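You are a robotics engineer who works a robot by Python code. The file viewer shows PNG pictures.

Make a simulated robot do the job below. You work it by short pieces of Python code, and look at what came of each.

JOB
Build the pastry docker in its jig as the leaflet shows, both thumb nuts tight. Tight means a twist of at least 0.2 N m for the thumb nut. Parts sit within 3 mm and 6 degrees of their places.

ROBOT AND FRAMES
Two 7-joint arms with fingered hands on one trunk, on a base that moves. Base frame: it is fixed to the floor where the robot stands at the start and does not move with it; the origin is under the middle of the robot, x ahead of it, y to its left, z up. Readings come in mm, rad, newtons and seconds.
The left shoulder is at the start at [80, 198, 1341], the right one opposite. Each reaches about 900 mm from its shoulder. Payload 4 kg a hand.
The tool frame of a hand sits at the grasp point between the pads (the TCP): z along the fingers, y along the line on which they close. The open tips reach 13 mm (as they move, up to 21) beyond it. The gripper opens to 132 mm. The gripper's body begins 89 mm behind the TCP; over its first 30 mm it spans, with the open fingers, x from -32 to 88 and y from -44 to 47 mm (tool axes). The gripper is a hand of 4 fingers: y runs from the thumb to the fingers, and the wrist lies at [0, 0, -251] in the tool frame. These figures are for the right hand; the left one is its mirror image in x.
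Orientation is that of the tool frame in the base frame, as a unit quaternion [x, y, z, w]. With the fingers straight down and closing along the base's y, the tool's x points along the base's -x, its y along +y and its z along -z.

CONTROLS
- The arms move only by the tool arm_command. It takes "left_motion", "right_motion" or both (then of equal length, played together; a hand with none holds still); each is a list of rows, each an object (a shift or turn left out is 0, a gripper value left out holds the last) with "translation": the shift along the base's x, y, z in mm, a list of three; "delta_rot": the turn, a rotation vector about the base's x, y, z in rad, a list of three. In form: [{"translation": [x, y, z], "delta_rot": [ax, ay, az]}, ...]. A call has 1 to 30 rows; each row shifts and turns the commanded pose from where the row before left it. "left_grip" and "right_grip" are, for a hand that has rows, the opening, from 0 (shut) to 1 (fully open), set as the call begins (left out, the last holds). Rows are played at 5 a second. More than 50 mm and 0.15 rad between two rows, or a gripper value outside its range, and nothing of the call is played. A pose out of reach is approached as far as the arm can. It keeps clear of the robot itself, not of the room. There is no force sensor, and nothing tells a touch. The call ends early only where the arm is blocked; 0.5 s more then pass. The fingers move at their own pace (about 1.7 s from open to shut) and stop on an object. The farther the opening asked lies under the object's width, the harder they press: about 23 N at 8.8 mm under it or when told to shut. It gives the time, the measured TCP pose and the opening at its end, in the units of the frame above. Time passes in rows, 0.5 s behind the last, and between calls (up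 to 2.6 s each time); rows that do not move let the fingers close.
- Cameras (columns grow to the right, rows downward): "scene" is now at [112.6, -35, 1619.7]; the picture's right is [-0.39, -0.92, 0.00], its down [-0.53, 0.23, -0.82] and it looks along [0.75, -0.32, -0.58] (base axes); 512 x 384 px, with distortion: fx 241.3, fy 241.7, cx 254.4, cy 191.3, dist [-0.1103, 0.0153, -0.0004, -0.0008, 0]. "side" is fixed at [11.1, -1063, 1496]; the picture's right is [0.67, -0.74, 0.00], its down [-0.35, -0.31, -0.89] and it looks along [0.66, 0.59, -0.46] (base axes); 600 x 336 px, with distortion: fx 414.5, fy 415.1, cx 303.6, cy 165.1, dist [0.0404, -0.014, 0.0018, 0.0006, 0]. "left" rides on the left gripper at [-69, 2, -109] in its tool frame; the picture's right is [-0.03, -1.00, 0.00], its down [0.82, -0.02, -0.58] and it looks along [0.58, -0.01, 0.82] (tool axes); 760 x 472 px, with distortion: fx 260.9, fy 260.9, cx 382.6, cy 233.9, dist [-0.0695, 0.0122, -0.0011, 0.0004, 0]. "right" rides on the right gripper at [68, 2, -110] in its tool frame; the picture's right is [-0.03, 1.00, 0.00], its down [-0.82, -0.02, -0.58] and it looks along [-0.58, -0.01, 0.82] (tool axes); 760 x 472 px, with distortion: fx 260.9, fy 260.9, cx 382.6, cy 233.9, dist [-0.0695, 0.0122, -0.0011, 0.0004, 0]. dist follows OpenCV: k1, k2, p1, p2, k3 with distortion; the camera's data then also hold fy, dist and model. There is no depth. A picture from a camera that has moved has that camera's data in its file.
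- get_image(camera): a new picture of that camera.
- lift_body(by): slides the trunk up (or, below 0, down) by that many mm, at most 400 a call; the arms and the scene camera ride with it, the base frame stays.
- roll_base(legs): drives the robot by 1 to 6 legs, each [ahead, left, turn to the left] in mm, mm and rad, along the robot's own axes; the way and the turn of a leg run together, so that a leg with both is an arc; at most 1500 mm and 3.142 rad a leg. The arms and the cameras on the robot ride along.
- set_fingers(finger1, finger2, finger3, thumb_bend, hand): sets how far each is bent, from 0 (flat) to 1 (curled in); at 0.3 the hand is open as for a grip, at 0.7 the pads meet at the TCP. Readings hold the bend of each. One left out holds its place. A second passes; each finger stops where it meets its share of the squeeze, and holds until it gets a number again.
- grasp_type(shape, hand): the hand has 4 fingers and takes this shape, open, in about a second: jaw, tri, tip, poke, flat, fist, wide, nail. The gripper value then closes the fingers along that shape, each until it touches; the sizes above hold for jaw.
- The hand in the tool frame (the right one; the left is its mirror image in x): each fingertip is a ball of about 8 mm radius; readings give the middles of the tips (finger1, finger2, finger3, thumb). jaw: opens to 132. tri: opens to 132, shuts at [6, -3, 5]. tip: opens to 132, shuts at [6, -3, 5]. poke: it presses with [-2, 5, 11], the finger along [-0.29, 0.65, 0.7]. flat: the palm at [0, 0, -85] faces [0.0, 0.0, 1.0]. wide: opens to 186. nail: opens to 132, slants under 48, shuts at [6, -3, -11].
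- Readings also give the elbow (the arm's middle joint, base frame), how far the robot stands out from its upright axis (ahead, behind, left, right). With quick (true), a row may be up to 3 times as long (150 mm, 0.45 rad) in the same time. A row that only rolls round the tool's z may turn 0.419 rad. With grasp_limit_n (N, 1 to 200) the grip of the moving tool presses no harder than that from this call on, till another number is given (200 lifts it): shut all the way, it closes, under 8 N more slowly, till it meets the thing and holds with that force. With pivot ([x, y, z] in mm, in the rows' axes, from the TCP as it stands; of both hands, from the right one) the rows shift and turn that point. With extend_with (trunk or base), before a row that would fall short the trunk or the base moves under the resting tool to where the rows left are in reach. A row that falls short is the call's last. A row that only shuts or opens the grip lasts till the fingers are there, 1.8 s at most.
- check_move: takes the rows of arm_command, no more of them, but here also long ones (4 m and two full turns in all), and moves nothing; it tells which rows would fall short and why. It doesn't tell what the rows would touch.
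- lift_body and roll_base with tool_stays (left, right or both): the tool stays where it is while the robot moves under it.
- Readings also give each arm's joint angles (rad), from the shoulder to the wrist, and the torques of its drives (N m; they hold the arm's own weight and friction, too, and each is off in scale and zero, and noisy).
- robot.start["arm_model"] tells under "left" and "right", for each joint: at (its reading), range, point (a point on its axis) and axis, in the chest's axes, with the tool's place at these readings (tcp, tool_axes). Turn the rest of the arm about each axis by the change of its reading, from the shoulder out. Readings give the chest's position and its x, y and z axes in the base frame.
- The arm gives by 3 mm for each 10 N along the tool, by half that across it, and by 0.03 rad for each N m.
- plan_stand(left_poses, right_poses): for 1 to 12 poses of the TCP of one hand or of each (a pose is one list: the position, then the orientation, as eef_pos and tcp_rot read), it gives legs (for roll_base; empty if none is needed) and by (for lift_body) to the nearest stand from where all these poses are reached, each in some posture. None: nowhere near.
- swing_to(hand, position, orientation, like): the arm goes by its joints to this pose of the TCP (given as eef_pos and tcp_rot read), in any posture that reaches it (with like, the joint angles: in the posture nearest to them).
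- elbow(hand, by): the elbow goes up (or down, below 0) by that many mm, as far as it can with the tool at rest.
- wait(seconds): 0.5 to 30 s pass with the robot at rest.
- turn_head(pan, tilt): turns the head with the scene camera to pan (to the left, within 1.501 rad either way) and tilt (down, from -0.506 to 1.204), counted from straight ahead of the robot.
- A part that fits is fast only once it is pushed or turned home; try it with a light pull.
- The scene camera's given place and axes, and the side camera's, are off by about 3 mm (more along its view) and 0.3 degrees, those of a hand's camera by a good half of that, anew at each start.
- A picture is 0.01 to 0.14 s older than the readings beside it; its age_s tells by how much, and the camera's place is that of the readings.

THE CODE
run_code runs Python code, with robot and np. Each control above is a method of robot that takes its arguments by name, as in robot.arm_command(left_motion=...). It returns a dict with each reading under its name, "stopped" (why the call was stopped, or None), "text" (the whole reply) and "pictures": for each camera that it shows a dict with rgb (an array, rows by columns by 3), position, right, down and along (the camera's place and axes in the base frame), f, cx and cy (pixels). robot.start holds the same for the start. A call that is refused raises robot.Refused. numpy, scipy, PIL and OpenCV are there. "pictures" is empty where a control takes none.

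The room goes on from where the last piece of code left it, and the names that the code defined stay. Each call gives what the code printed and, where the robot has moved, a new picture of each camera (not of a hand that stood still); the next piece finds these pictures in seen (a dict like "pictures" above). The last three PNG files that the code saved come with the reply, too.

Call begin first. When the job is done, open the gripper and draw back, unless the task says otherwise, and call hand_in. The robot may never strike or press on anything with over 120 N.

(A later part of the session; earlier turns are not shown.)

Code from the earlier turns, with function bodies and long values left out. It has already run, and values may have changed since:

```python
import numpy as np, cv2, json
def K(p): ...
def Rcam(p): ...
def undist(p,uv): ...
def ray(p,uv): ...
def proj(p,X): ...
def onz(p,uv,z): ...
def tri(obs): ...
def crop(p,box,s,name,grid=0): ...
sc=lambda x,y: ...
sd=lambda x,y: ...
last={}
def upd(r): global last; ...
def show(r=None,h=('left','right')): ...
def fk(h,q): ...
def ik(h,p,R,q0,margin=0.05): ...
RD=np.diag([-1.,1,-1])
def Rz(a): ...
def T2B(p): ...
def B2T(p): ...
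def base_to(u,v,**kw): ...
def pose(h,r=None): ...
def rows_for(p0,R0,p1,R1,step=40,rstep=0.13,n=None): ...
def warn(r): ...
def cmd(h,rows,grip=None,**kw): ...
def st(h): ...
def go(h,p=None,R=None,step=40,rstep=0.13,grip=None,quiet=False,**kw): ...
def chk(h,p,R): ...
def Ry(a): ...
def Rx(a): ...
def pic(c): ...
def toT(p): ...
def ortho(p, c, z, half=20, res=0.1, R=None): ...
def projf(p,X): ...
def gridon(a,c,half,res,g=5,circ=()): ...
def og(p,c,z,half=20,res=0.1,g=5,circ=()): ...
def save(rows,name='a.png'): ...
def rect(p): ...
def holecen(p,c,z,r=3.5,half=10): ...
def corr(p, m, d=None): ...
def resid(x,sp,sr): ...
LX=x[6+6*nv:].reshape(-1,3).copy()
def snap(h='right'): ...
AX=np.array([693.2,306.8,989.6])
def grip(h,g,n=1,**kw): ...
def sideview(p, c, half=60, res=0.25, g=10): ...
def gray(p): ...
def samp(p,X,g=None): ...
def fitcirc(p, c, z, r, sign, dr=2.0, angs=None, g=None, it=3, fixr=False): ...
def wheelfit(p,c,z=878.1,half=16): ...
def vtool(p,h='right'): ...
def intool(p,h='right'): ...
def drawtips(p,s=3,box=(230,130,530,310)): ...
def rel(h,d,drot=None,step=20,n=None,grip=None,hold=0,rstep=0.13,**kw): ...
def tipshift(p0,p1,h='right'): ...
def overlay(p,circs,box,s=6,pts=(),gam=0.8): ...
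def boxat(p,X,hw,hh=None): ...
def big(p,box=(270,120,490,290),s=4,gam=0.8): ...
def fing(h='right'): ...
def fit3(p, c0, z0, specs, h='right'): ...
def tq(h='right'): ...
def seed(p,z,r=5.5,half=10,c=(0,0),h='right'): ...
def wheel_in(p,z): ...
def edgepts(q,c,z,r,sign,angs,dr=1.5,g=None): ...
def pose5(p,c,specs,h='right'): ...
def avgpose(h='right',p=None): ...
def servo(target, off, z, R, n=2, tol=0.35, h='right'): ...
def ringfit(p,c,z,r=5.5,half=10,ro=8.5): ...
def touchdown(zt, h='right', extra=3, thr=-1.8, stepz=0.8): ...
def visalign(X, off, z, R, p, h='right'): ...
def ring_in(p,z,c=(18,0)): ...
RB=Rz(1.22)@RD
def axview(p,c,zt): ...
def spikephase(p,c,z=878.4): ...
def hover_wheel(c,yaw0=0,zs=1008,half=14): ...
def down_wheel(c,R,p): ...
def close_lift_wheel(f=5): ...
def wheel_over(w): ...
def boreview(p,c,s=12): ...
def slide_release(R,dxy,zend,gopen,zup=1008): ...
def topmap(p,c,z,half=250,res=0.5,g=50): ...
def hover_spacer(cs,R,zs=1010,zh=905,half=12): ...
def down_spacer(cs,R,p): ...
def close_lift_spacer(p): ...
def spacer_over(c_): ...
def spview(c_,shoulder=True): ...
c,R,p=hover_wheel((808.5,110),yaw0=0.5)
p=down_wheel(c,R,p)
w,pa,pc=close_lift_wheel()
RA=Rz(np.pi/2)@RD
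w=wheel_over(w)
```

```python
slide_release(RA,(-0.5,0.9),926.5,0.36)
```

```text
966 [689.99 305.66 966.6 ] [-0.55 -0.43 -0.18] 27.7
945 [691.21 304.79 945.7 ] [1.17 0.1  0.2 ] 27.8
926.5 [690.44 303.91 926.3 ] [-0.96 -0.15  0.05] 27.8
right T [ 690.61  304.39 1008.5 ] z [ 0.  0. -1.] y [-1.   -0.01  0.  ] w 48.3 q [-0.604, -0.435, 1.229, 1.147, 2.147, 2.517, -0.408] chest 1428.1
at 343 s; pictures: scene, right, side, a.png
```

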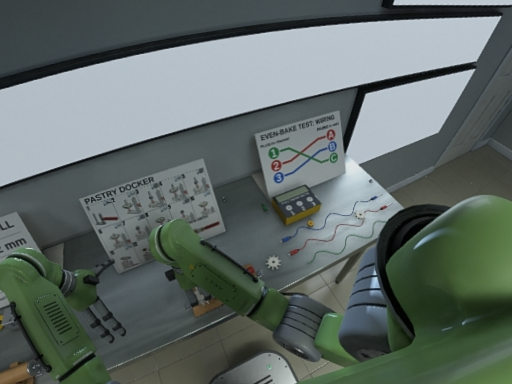

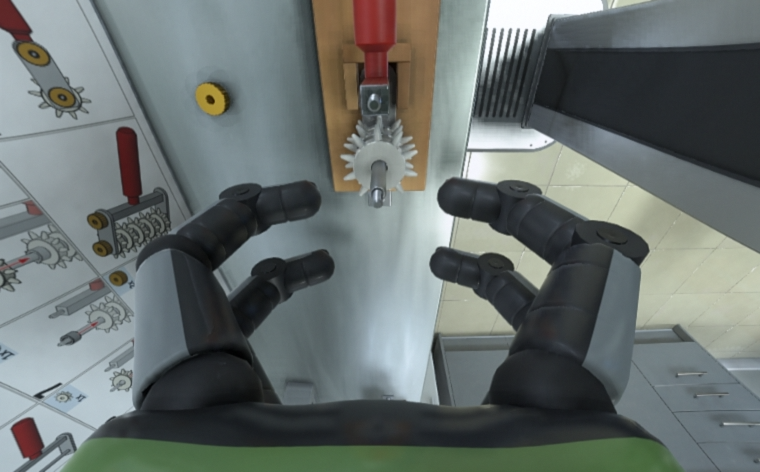

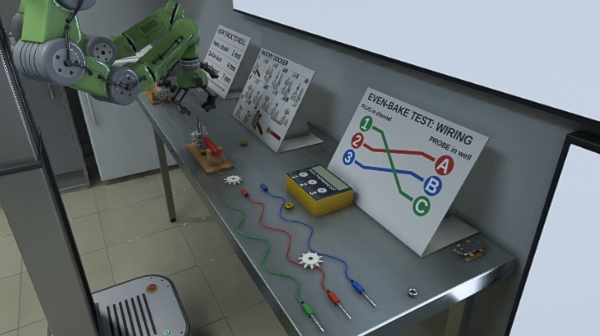

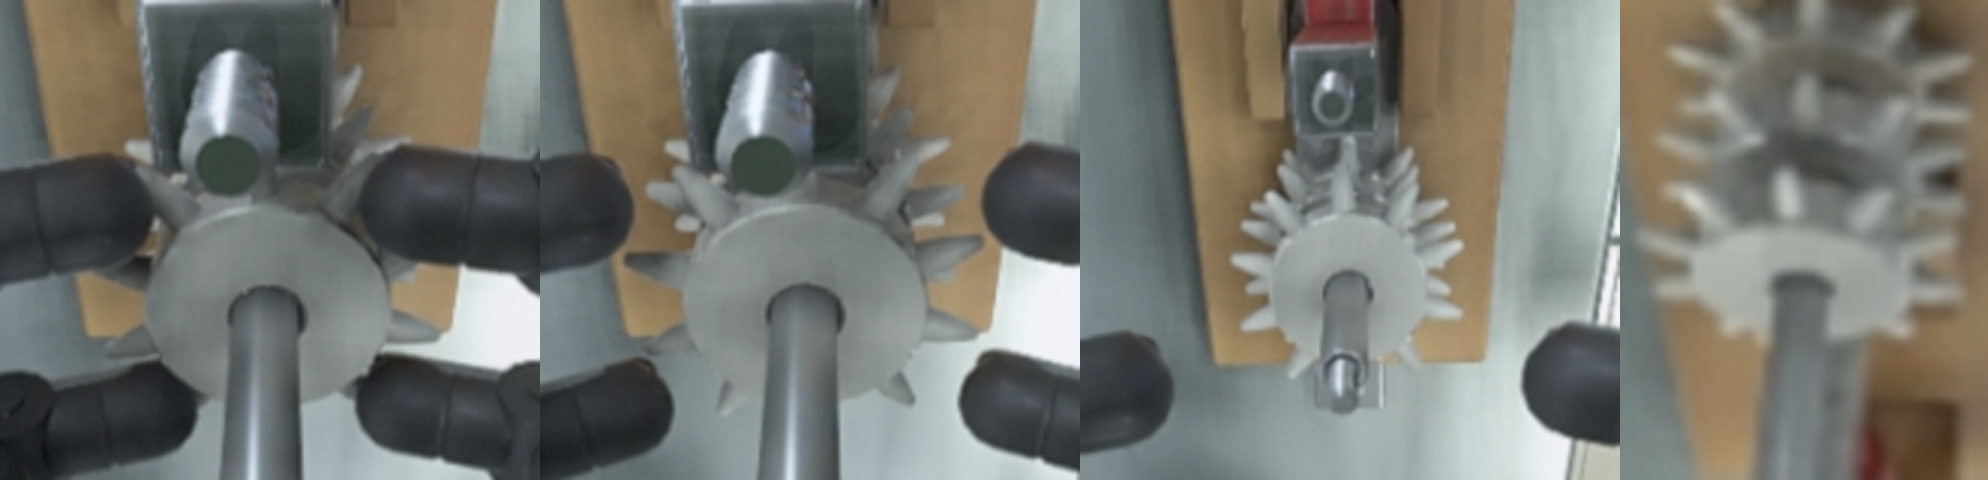

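```python
go('right',[740,150,1030],Rz(0.5)@RD,step=30)
upd(robot.grasp_type(shape='jaw',hand='left'))
go('left',[640,700,1030],Rz(np.pi/2)@RD,grip=0.3)
go('left',[430,800,1025],Rz(np.pi/2+0.6)@RD)
print(last['stands out'])
base_to(400,230);st('right')
go('right',[900,40,1000],Ry(-0.25)@RD,grip=1.0);rel('right',[0,0,0],hold=4);S1=snap()
go('right',[960,10,1060],Ry(-0.6)@RD);rel('right',[0,0,0],hold=1);S2=snap()
save([[S1['rgb'][::-1,::-1],S2['rgb'][::-1,::-1]]])
```

```text
right T [ 739.81  151.19 1030.  ] z [ 0.  0. -1.] y [-0.48  0.88  0.  ] w 48.3 q [-0.161, -0.468, 1.255, 1.206, 2.049, 2.637, 0.127] chest 1433.3
left T [ 641.56  700.14 1026.8 ] z [-0. -0. -1.] y [-1.  0.  0.] w 39.5 q [0.691, -0.684, 1.424, 1.211, 2.119, 2.552, -1.705] chest 1428.1
left T [ 429.25  802.93 1023.8 ] z [-0. -0. -1.] y [-0.83 -0.56  0.  ] w 39.5 q [1.44, -0.754, 1.424, 1.3, 2.08, 2.597, -1.89] chest 1422.4
[501.0, 275.0, 591.0, 275.0]
base T [404.73 233.93   0.  ] -0.322 None
right T [ 843.17   87.44 1028.1 ] z [ 0.  0. -1.] y [-0.48  0.88  0.  ] w 48.3 q [-0.159, -0.483, 1.311, 1.178, 2.016, 2.677, 0.093] chest 1420.5
right T [ 898.78   40.76 1000.6 ] z [ 0.24  0.01 -0.97] y [0.   1.   0.01] w 131.6 q [-0.026, -0.333, 0.902, 1.47, 2.34, 2.241, 0.787] chest 1421.1
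right T [ 960.58    9.1  1059.  ] z [ 0.56  0.   -0.83] y [-0.  1. -0.] w 131.6 q [0.065, -0.298, 0.799, 1.653, 2.578, 1.887, 0.901] chest 1421.1
at 358 s; pictures: scene, right, left, side, a.png
```

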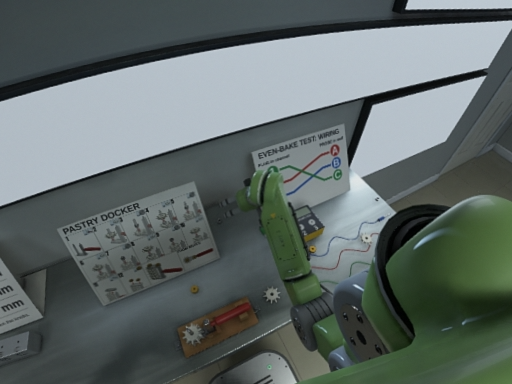

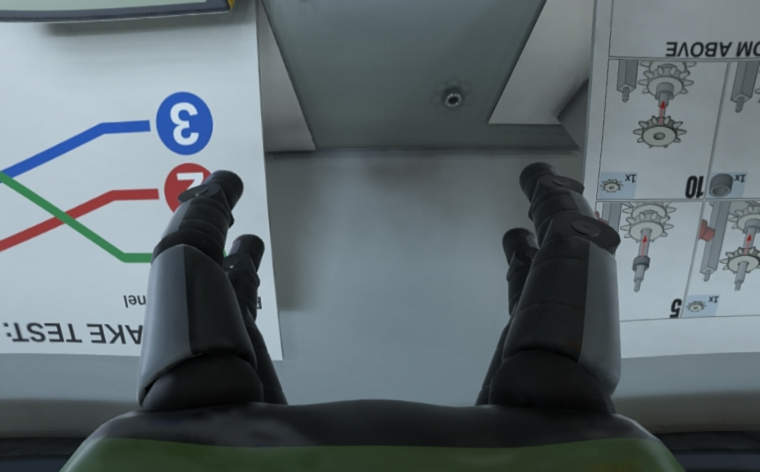

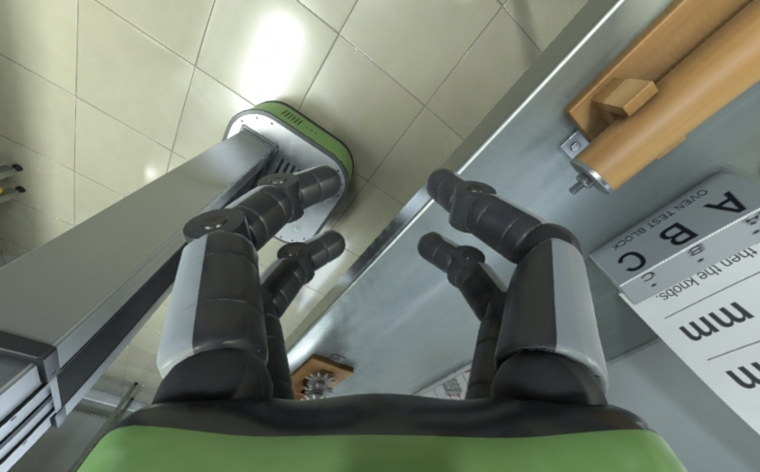

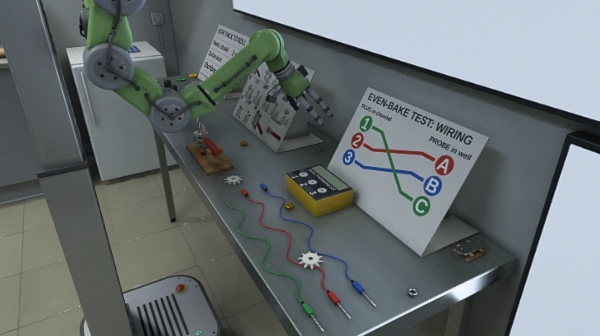

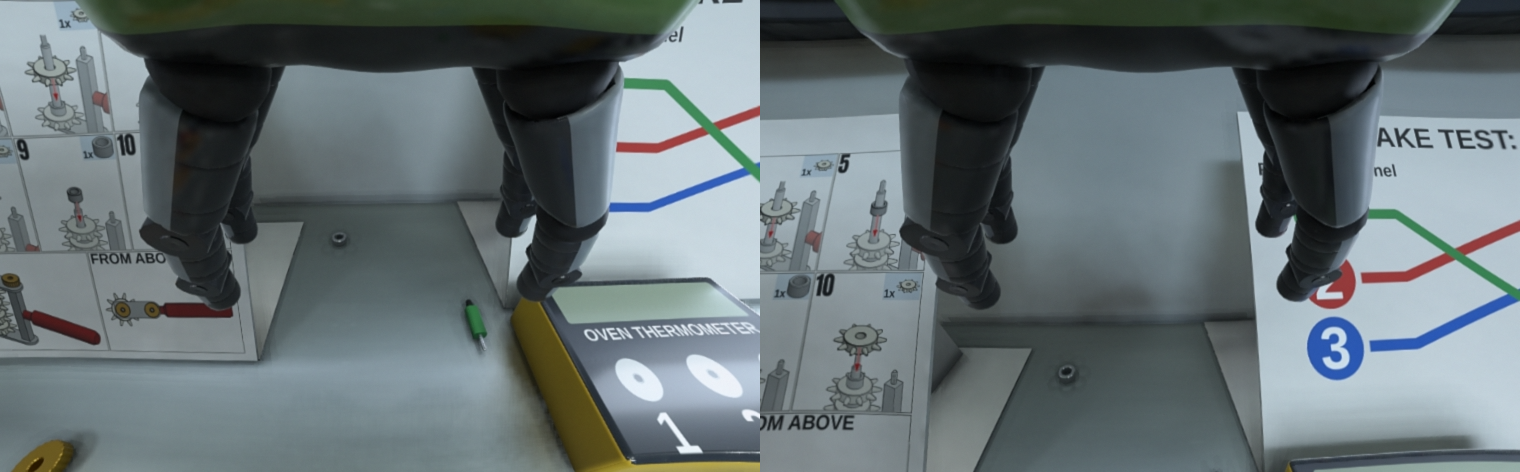

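```python
f1=lambda x,y:(759-x,471-y); f2=lambda x,y:(759-(x-760),471-y)
print('spacer',tri([(S1,f1(339,238)),(S2,f2(1066,372))]))
print('foot corner',tri([(S1,f1(303,222)),(S2,f2(1032,348))]))
print('other foot',tri([(S1,f1(457,202)),(S2,f2(1205,321))]))
print('wall',onz(S2,f2(1080,320),870.6),onz(S1,f1(380,201),870.6),onz(S2,f2(980,321),870.6))
print('leaflet corner',onz(S1,f1(258,360),873))
def onv(p,uv,v):
    o,d=ray(p,uv);return o+d*(v-o[1])/d[1]
def onu(p,uv,u):
    o,d=ray(p,uv);return o+d*(u-o[0])/d[0]
print('edge',onv(S2,f2(928,430),138),onv(S2,f2(936,280),138))
print('frame on wall',onu(S2,f2(1130,40),1120),onu(S2,f2(800,40),1120))
print('brace',onz(S2,f2(962,348),872))
A=np.c_[LX[:-2,2],LX[:-2,1],np.ones(len(LX)-2)];print('leaflet plane u=',np.linalg.lstsq(A,LX[:-2,0],rcond=None)[0].round(3).tolist())
save([[og(S2,(1030,60),872,130,0.3,20),og(S1,(1030,60),872,130,0.3,20)]])
```

```text
spacer (array([1047.89,   85.75,  882.27]), [1.16, 1.16])
foot corner (array([1091.77,  138.87,  874.66]), [0.45, 0.45])
other foot (array([1148.13,  -89.1 ,  864.87]), [0.75, 0.75])
wall [1150.45   90.95  870.6 ] [1145.61   31.41  870.6 ] [1149.75  236.69  870.6 ]
leaflet corner [903.37 142.01 873.  ]
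edge [942.11 138.   952.41] [ 984.57  138.   1030.41]
frame on wall [1120.     13.12 1198.17] [1120.    321.09 1209.44]
brace [1094.67  230.29  872.  ]
leaflet plane u= [0.576, 0.013, 395.933]
at 358 s; pictures: a.png
```

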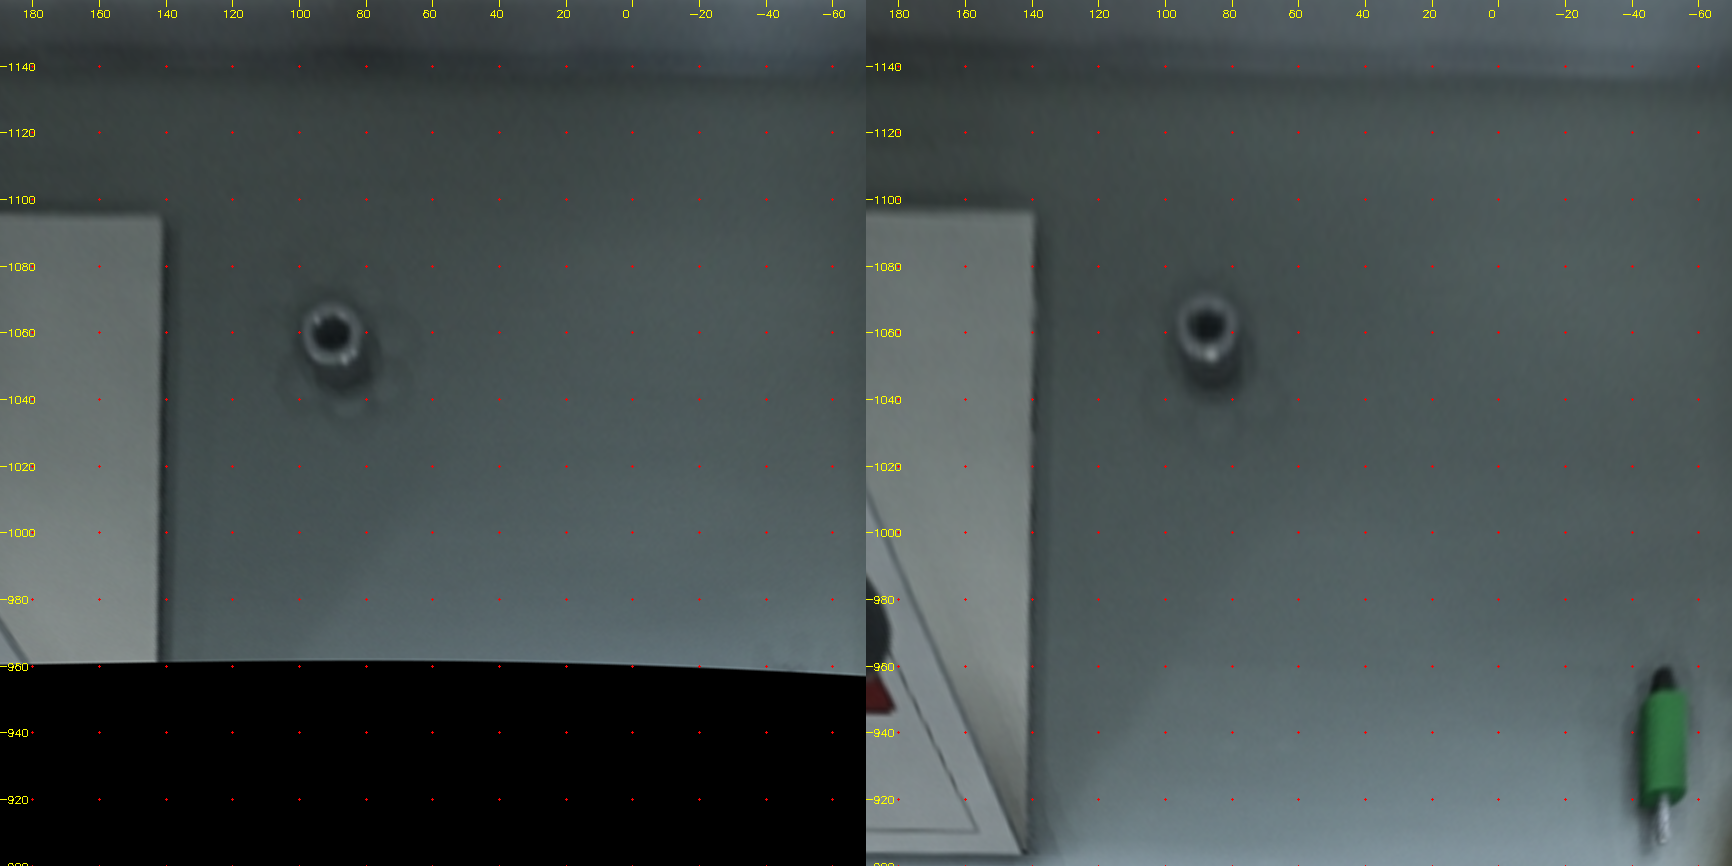

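```python
go('right',[880,50,1010],RD,grip=0.22)
R=Rz(1.3)@RD
go('right',[880,50,1000],R)
upd(robot.lift_body(by=-60));st('right')
go('right',[960,55,915],R,step=25)
chk('right',[1045,68,868],R)
go('right',[1035,60,905],R,step=15);rel('right',[0,0,0],hold=1)
p=snap();cs=ringfit(p,(1050,86),880.6);fing()
```

```text
right T [ 880.34   50.68 1009.9 ] z [ 0.  0. -1.] y [-0.  1.  0.] w 54.7 q [-0.051, -0.267, 1.103, 1.15, 2.058, 2.621, 0.525] chest 1421.1
right T [ 877.87   50.2  1002.3 ] z [ 0.01  0.   -1.  ] y [-0.96  0.27 -0.01] w 28.8 q [-0.047, -0.37, 1.285, 0.984, 2.222, 2.419, -0.613] chest 1421.1
right T [877.39  49.1  943.6 ] z [ 0.01  0.   -1.  ] y [-0.96  0.27 -0.01] w 28.8 q [-0.045, -0.367, 1.278, 0.979, 2.225, 2.412, -0.606] chest 1363.6
right T [960.15  55.72 914.3 ] z [-0.01 -0.   -1.  ] y [-0.96  0.27  0.01] w 28.8 q [-0.056, 0.072, 0.953, 0.75, 2.346, 2.227, -0.482] chest 1364.5
every row is in reach
right fingertips at the last pose, as now bent (base frame): [[988.0, -259.0, 878.0], [1008.0, -229.0, 879.0], [1044.0, -254.0, 879.0], [1025.0, -285.0, 879.0]]
right T [1037.27   58.    903.4 ] z [ 0.  0. -1.] y [-0.96  0.27  0.  ] w 28.8 q [-0.054, 0.504, 0.593, 0.539, 2.48, 2.002, -0.349] chest 1364.5
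ring [1051.62   85.49] 5.41 0.09 outer [1051.72   85.36] 8.83 0.06 score 0.92
w 28.8 tips [ 18.2  22.3 -11.  -18.1  22.4 -10.3 -18.5 -21.6 -10.6  18.8 -22.2 -10.8] bend [0.66, 0.66, 0.66, 0.5]
at 366 s; pictures: scene, right, left, side
```

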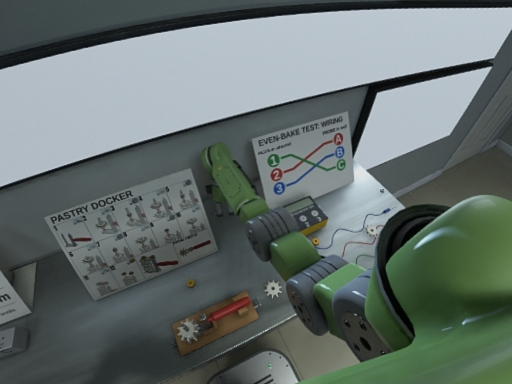

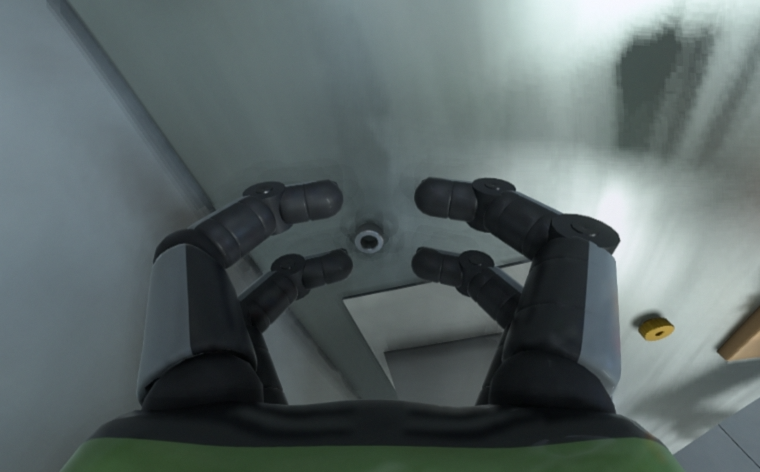

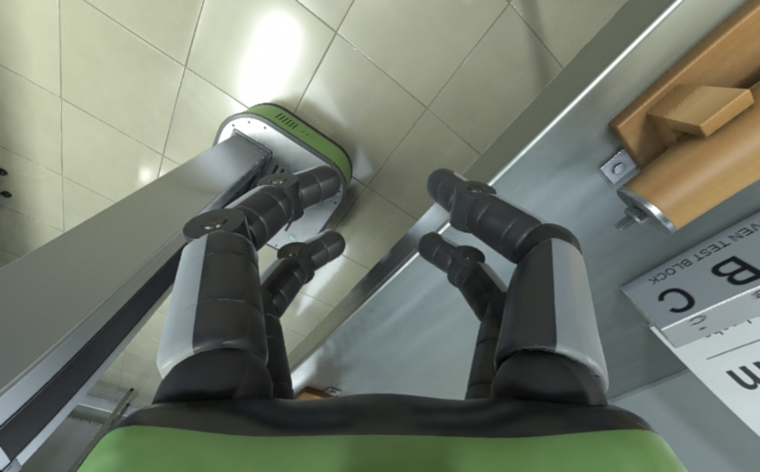

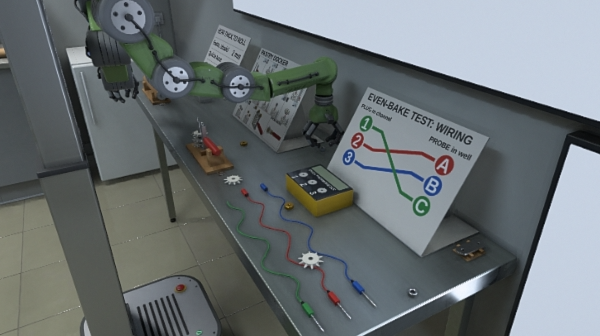

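```python
def down_spacer(cs,R,p,px=18):
    o=(px,0,0)
    visalign(cs,o,890,R,p);p=snap();cs=ringfit(p,cs,880.6,half=9)
    visalign(cs,o,882,R,p);p=snap();cs=ringfit(p,cs,880.6,half=8)
    visalign(cs,o,873,R,p);p=snap();cs=ringfit(p,cs,880.6,half=8)
    visalign(cs,o,872,R,p)
    touchdown(868);rel('right',[0,0,0.6])
    for k in range(2):
        p=snap();c_=ring_in(p,-12.6,(px,0))
        if abs(c_[0]-px)<0.5 and abs(c_[1])<1.2: break
        rel('right',[0,0,1.5]);rel('right',R@np.r_[c_-[px,0],0],hold=1);rel('right',[0,0,-1.5],hold=1)
    return snap()
def close_lift_spacer(p,px=18):
    grip('right',0.0,n=1,grasp_limit_n=5);upd(robot.wait(seconds=2.5));pa=snap();fing();ring_in(pa,-12.6,(px,0))
    rel('right',[0,0,10],step=4,hold=2);pb=snap();c_=ring_in(pb,-12.6,(px,0))
    B=boxat(intool(p),[px,0,-11],50,40)
    save([[big(p,B,6),big(pa,B,6),big(pb,B,6)]]);return c_
p=down_spacer(cs,R,p,-18)
c_=close_lift_spacer(p,-18)
```

```text
ring [1051.99   85.9 ] 5.49 0.1 outer [1052.11   85.68] 8.76 0.06 score 0.94
ring [1052.47   85.64] 5.43 0.07 outer [1052.67   85.53] 8.88 0.06 score 0.94
ring [1051.53   84.11] 5.6 0.09 outer [1051.57   83.64] 8.71 0.07 score 0.78
touch after 6 steps, torque -1.91 z 867.0
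ring in hand at z -12.6 [-19.21  -0.72] 5.5 0.1 outer [-18.99  -0.85] 8.87 0.08
ring in hand at z -12.6 [-18.18   0.77] 5.53 0.1 outer [-17.89   0.65] 8.89 0.06
w 4.5 tips [ 18.1   3.6 -10.9 -17.8  14.5 -10.1 -17.6 -14.4 -11.7  18.3  -8.2 -11.2] bend [0.76, 0.72, 0.72, 0.86]
ring in hand at z -12.6 [-18.75   0.58] 5.41 0.11 outer [-18.72   0.42] 8.95 0.05
ring in hand at z -12.6 [-18.75   0.61] 5.44 0.14 outer [-18.72   0.46] 8.92 0.06
at 380 s; pictures: scene, right, side, a.png
```

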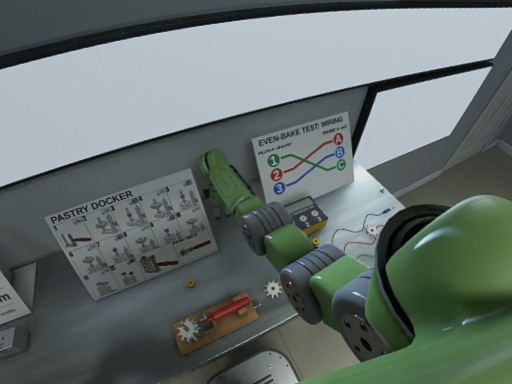

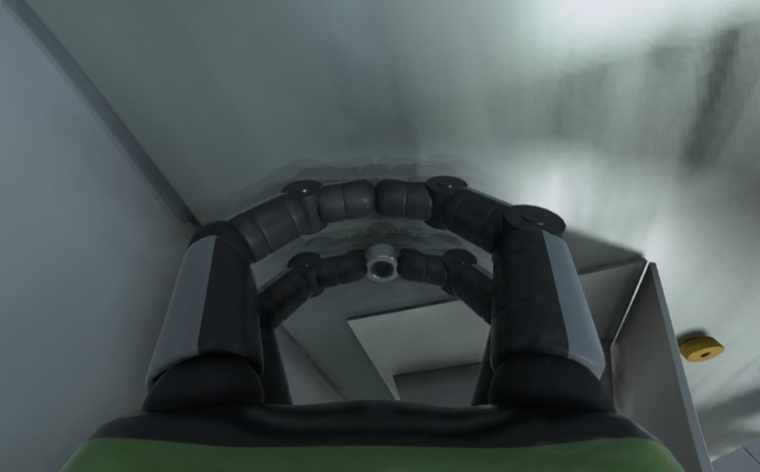

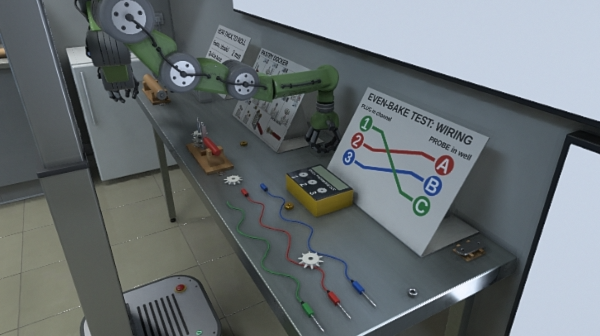

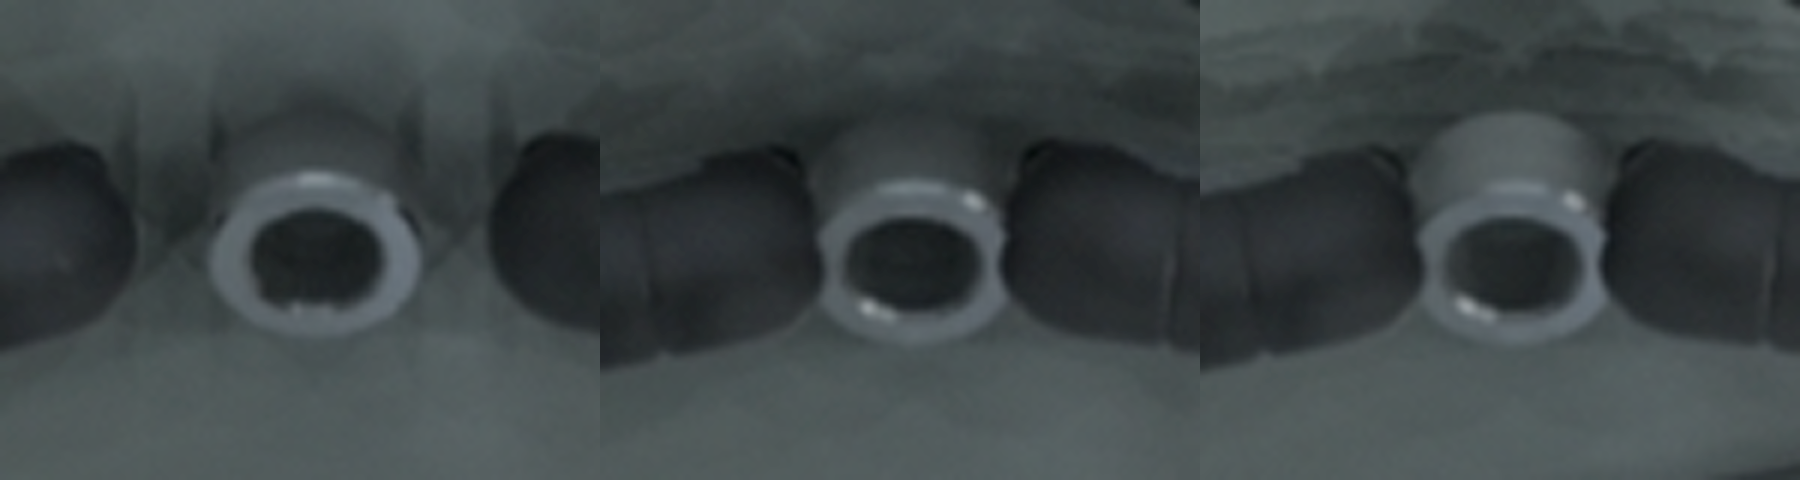

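```python
go('right',[1035,58,915],R,step=10)
go('right',[900,50,940],R,step=20)
upd(robot.lift_body(by=60))
go('right',[880,50,1015],Rz(0)@RD,step=20,rstep=0.1)
p=snap();ring_in(p,-12.6,(-18,0))
base_to(290,380);st('right')
p=snap();ring_in(p,-12.6,(-18,0))
RC_=Rz(-1.05)@RD
tgt=AX[:2]-(RC_@np.array([-18.5,0,0]))[:2]
go('right',[*tgt,1010],RC_,step=20,rstep=0.1)
p=servo(AX,(-18.5,0.6,-3),995,RC_)
def spview(c_,cb,shoulder=True):
    p=snap();zs=avgpose('right',p)[0][2]-AX[2];q=intool(p)
    return overlay(q,[(*c_,-12.6,5.5),(*cb,zs+15,4.5) if shoulder else (*cb,zs,2.6)],boxat(q,[*cb,0],40,40),9,gam=0.65)
save([[spview(c_,(-18.5,0.6))]])
```

```text
right T [1034.61   57.46  916.5 ] z [ 0. -0. -1.] y [-0.96  0.28 -0.  ] w 4.4 q [-0.054, 0.483, 0.632, 0.559, 2.449, 2.054, -0.37] chest 1364.5
right T [900.21  51.62 939.8 ] z [ 0.  0. -1.] y [-0.96  0.27 -0.  ] w 4.4 q [-0.049, -0.241, 1.183, 0.941, 2.232, 2.402, -0.602] chest 1363.0
right T [ 880.54   51.06 1016.6 ] z [ 0.  0. -1.] y [-0.01  1.    0.  ] w 4.4 q [-0.052, -0.265, 1.119, 1.145, 2.028, 2.658, 0.496] chest 1419.9
ring in hand at z -12.6 [-18.64   0.21] 5.5 0.17 outer [-19.17   0.32] 8.49 0.04
base T [288.48 377.06   0.  ] -0.317 None
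right T [ 764.56  195.95 1018.  ] z [-0. -0. -1.] y [-0.01  1.   -0.  ] w 4.4 q [-0.052, -0.265, 1.119, 1.143, 2.028, 2.658, 0.494] chest 1420.4
ring in hand at z -12.6 [-19.04   0.31] 5.84 0.06 outer [-19.16   0.3 ] 8.48 0.05
right T [ 686.38  321.41 1008.8 ] z [ 0.01 -0.   -1.  ] y [0.87 0.5  0.  ] w 4.4 q [-0.435, -0.445, 1.082, 1.361, 2.033, 2.648, 1.943] chest 1432.9
servo err [-1.53  0.52] z 994.6
at 394 s; pictures: scene, right, left, side, a.png
```

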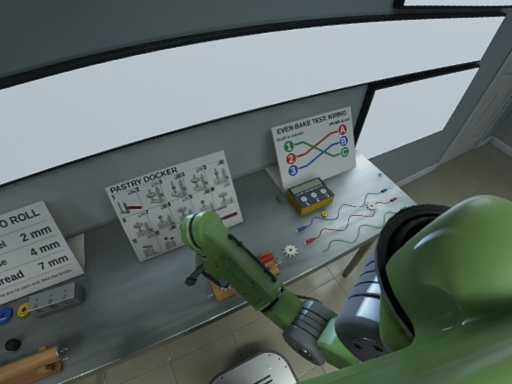

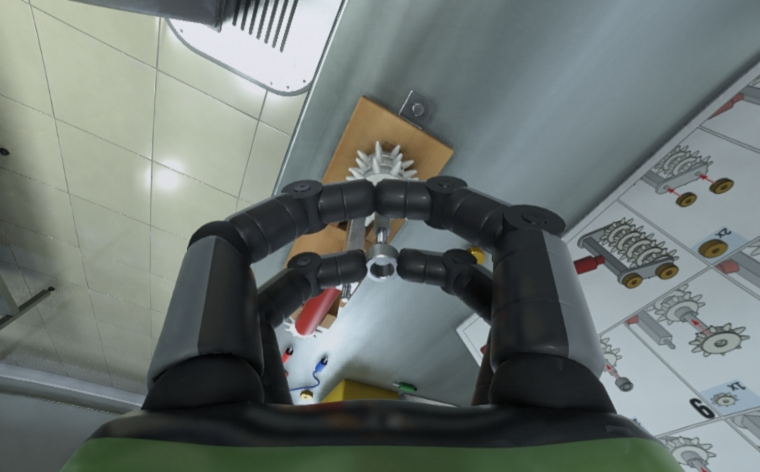

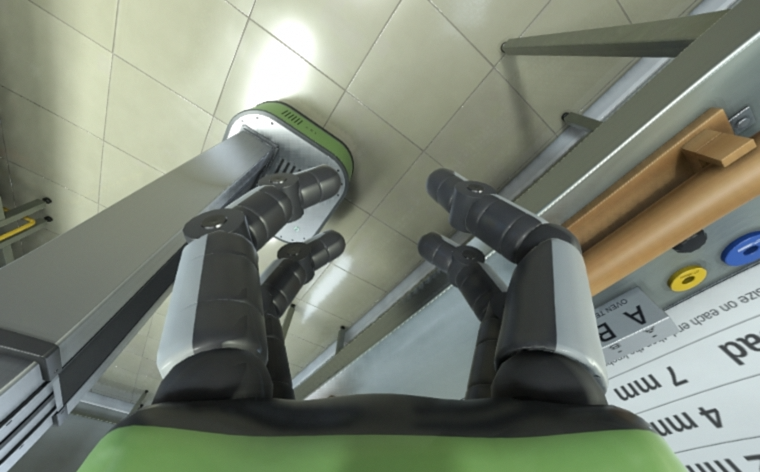

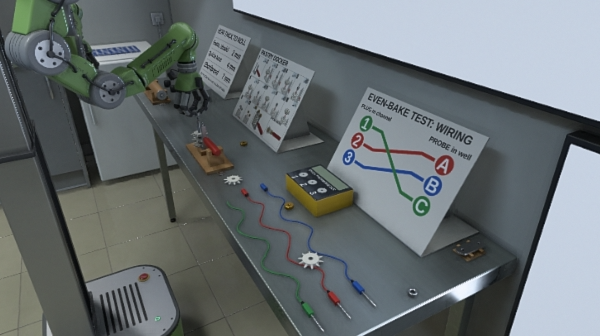

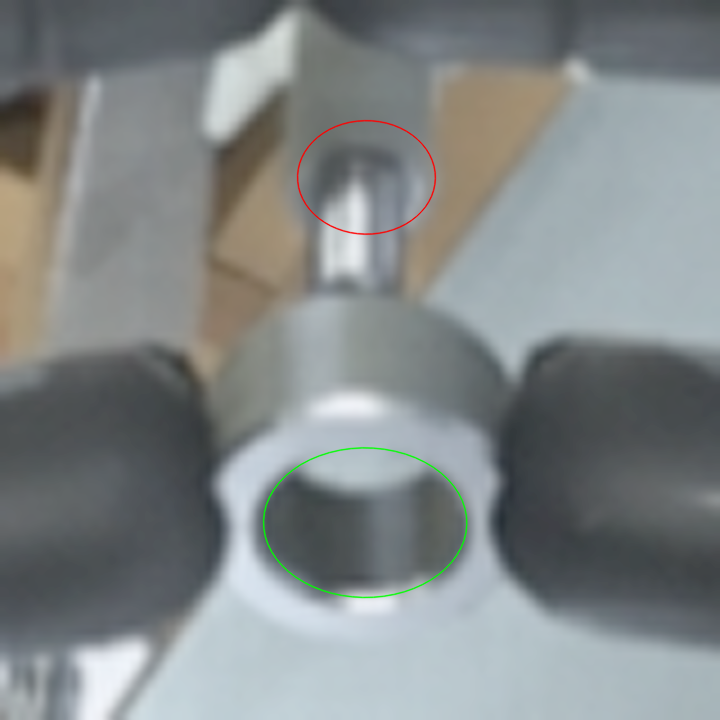

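```python
rel('right',RC_@np.array([-0.3,0,0])+[0,0,-18],step=3,hold=1);st('right')
save([[spview((-19.1,0.25),(-18.9,0.25),False)]])
```

```text
right T [683.38 322.23 975.6 ] z [-0.01  0.   -1.  ] y [ 0.87  0.5  -0.01] w 4.4 q [-0.433, -0.398, 0.923, 1.417, 2.133, 2.534, 2.035] chest 1432.9
at 396 s; pictures: scene, right, side, a.png
```

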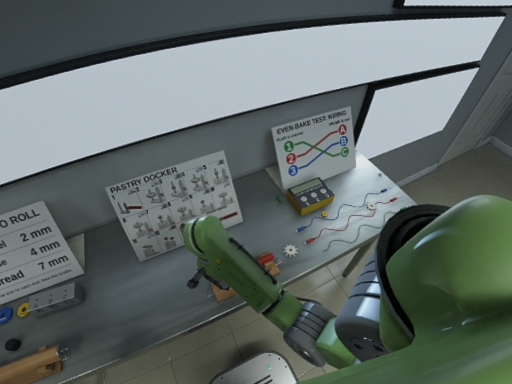

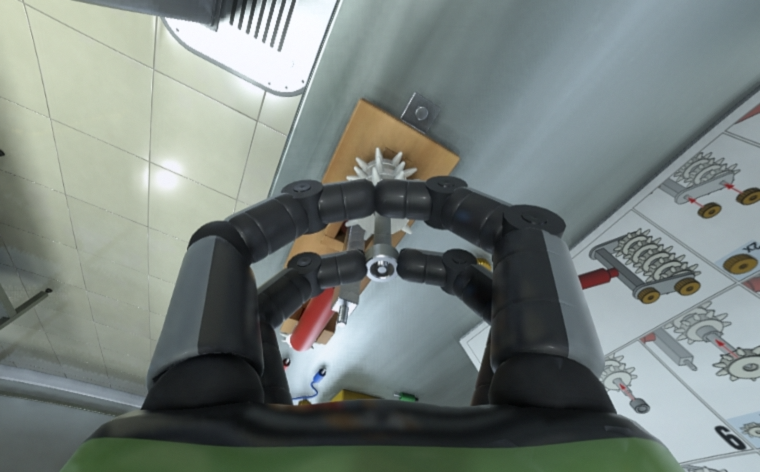

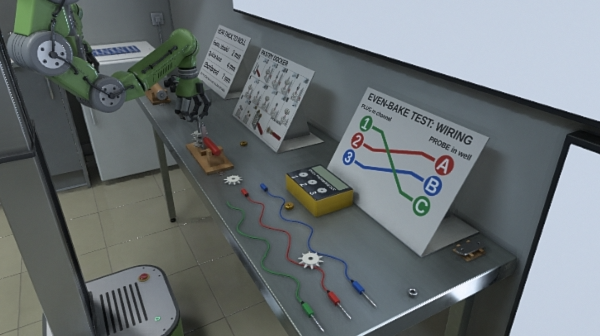

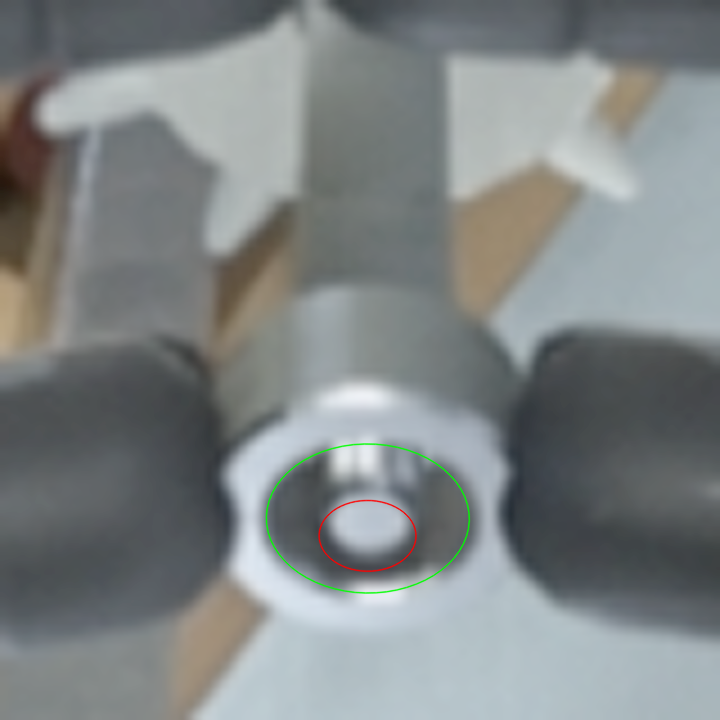

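```python
def slide_release(R,dxy,zend,gopen,zup=1008,box=(290,130,470,290)):
    rel('right',R@np.r_[dxy,0],hold=1);t0=tq();ims=[]
    zl=[z for z in (966,945,925) if z>zend+6]+[zend]
    for z in zl:
        tp,tR=avgpose();rel('right',[0,0,z-tp[2]],step=4,hold=1);p=snap();dt=tq()-t0;t0=tq()
        print(z,p['tp'],dt[1:4],p['w'])
        if dt[1:4].sum()<-4 and z!=zend:
            print('resistance');save([[big(p)]]);return False
    ims.append(big(p,box,3))
    grip('right',gopen,n=4);pa=snap();ims.append(big(pa,box,3))
    tp,_=pose('right');rel('right',[0,0,zup-tp[2]],step=12,hold=1);pb=snap();st('right');ims.append(big(pb,boxat(pb,[*AX[:2],950],90,80),3))
    save([ims]);return True
slide_release(RC_,(0.5,0),932.5,0.2,box=(290,170,470,330))
```

```text
966 [681.52 323.1  965.7 ] [0.52 0.09 0.03] 4.4
945 [682.34 322.21 945.4 ] [-0.4  -0.53  0.04] 4.4
932.5 [683.32 322.42 931.3 ] [0.14 0.28 0.52] 4.4
right T [ 682.93  324.29 1007.6 ] z [-0.01  0.   -1.  ] y [ 0.87  0.5  -0.01] w 26.2 q [-0.438, -0.438, 1.072, 1.381, 1.986, 2.71, 1.894] chest 1426.8
at 405 s; pictures: scene, right, side, a.png
```

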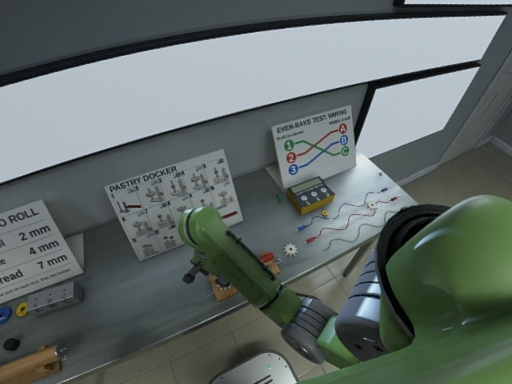

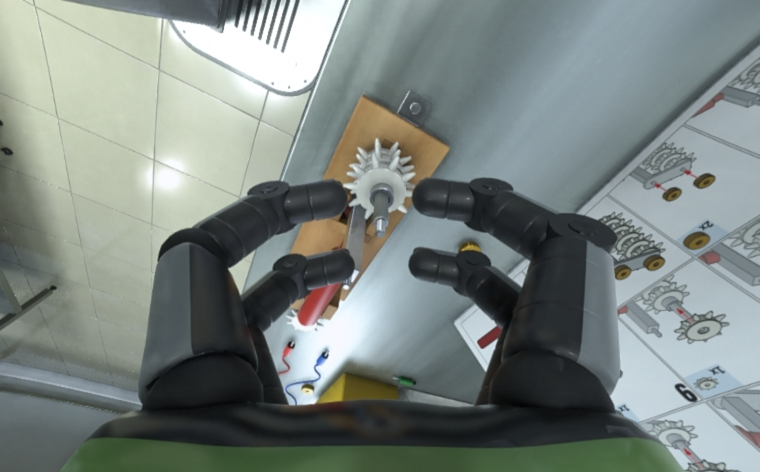

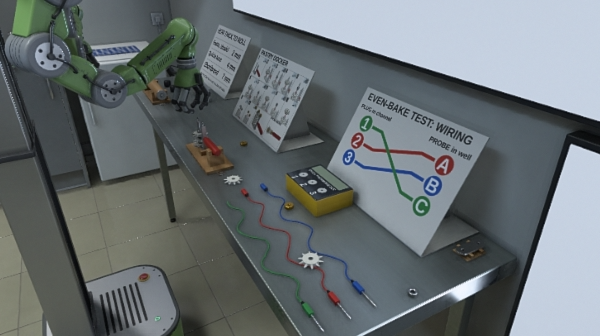

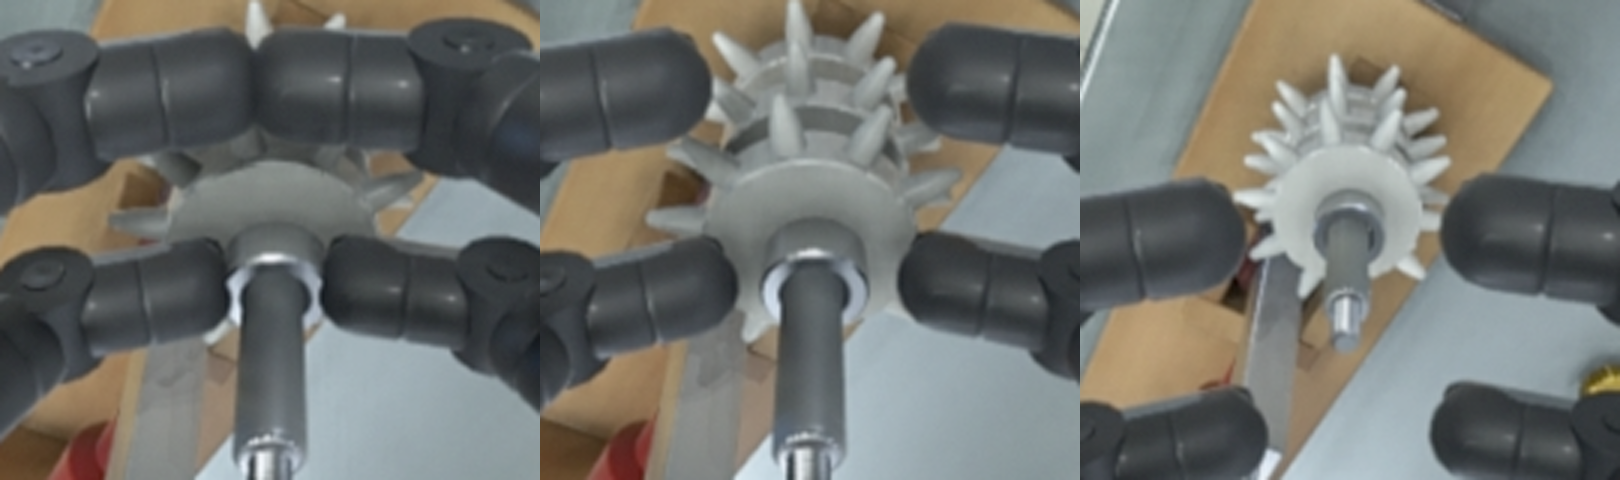

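```python
go('right',[720,200,1015],RD,step=30,quiet=True)
c,R,p=hover_wheel((706,42),yaw0=1.57,zs=1012)
p=down_wheel(c,R,p)
w,pa,pc=close_lift_wheel()
save([[big(p,s=3),big(pa,s=3),big(pc,s=3)]])
```

```text
hole [701.81  39.54] 5.44 0.05 rim [701.84  39.59] 18.88 0.08 spike at 3.1 score 0.96
hole [704.08  39.87] 5.49 0.05 rim [704.06  39.9 ] 19.03 0.1 spike at 3.1 score 0.78
w 47.7 tips [ 18.3  30.9 -10.8 -17.7  30.8 -11.1 -18.1 -31.5 -11.   20.1 -31.2 -11.2] bend [0.6, 0.6, 0.6, 0.43]
yaw 75.1 phase 3.1
in tool [ 0.21  0.2  -5.55]
touch after 5 steps, torque -1.84 z 867.9
in tool [ -0.08  -0.52 -11.23]
w 27.9 tips [ 18.1  19.8 -11.8 -18.5  21.  -12.3 -17.3 -20.9 -12.2  19.  -22.2 -11.8] bend [0.69, 0.68, 0.68, 0.49]
[ -0.2   -0.47 -10.01]
w 27.5 tips [ 18.1  19.8 -11.8 -17.1  20.4 -10.5 -17.8 -20.  -10.8  19.  -22.2 -11.8] bend [0.69, 0.68, 0.68, 0.49]
(array([-0.77, -0.53, -8.81]), array([-0.73,  0.32]), 0.064)
(array([-0.93, -0.55, -8.56]), array([-0.91,  0.28]), 0.056)
at 425 s; pictures: scene, right, side, a.png
```

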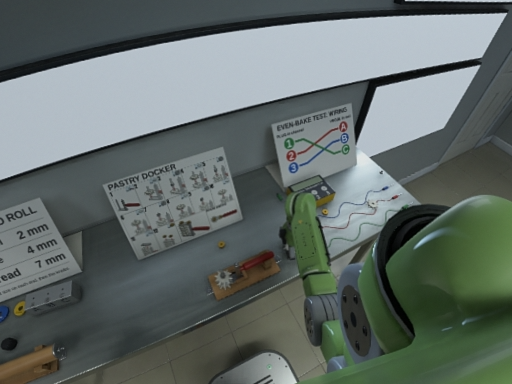

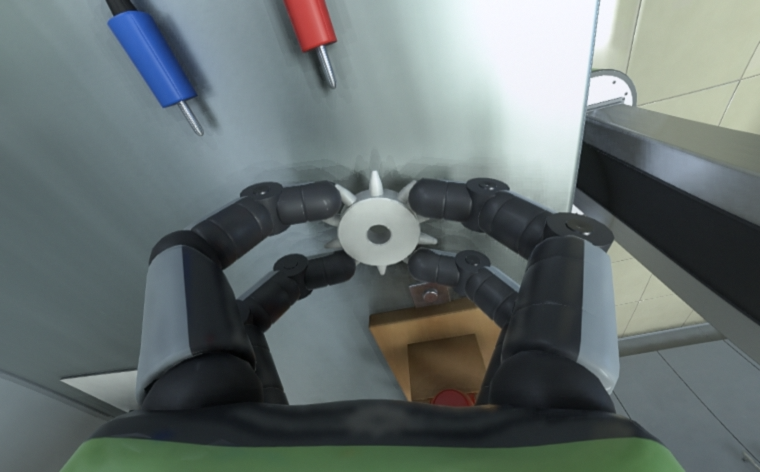

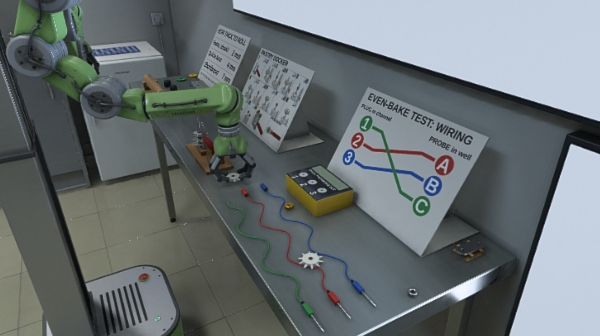

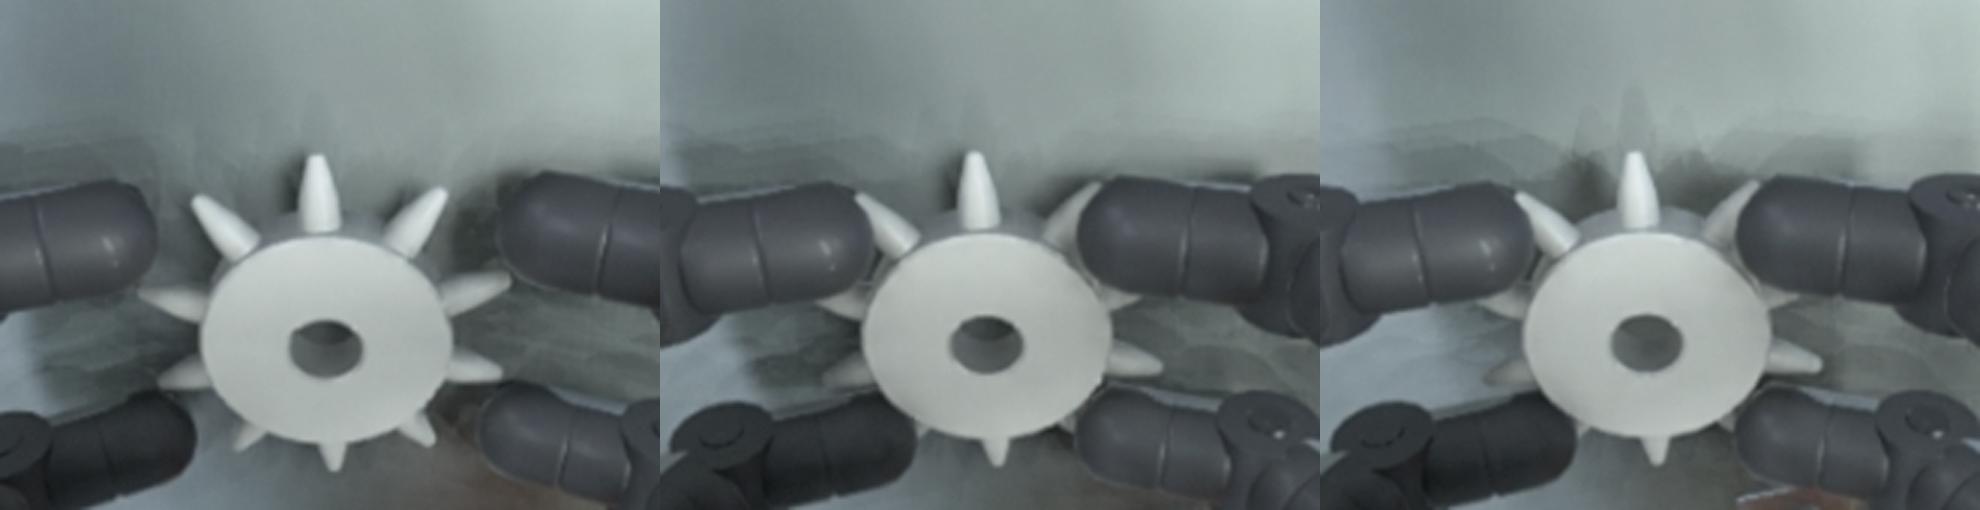

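```python
w=wheel_over(w)
```

```text
(array([-1.37, -0.63, -7.83]), array([-1.92,  0.45]), 0.071)
(array([-1.44, -0.84, -7.82]), array([-1.8 ,  0.31]), 0.043)
servo err [-0.25 -0.16] z 995.0
(array([-1.51, -0.64, -7.56]), array([-1.06,  0.57]), 0.073)
right T [691.65 304.41 982.6 ] z [ 0.  0. -1.] y [-1. -0. -0.] w 27.1 q [-0.38, -0.555, 1.26, 1.192, 2.208, 2.433, -0.565] chest 1417.1
px per mm 25.7 (tool +y = right, +x = up)
at 436 s; pictures: scene, right, side, a.png
```

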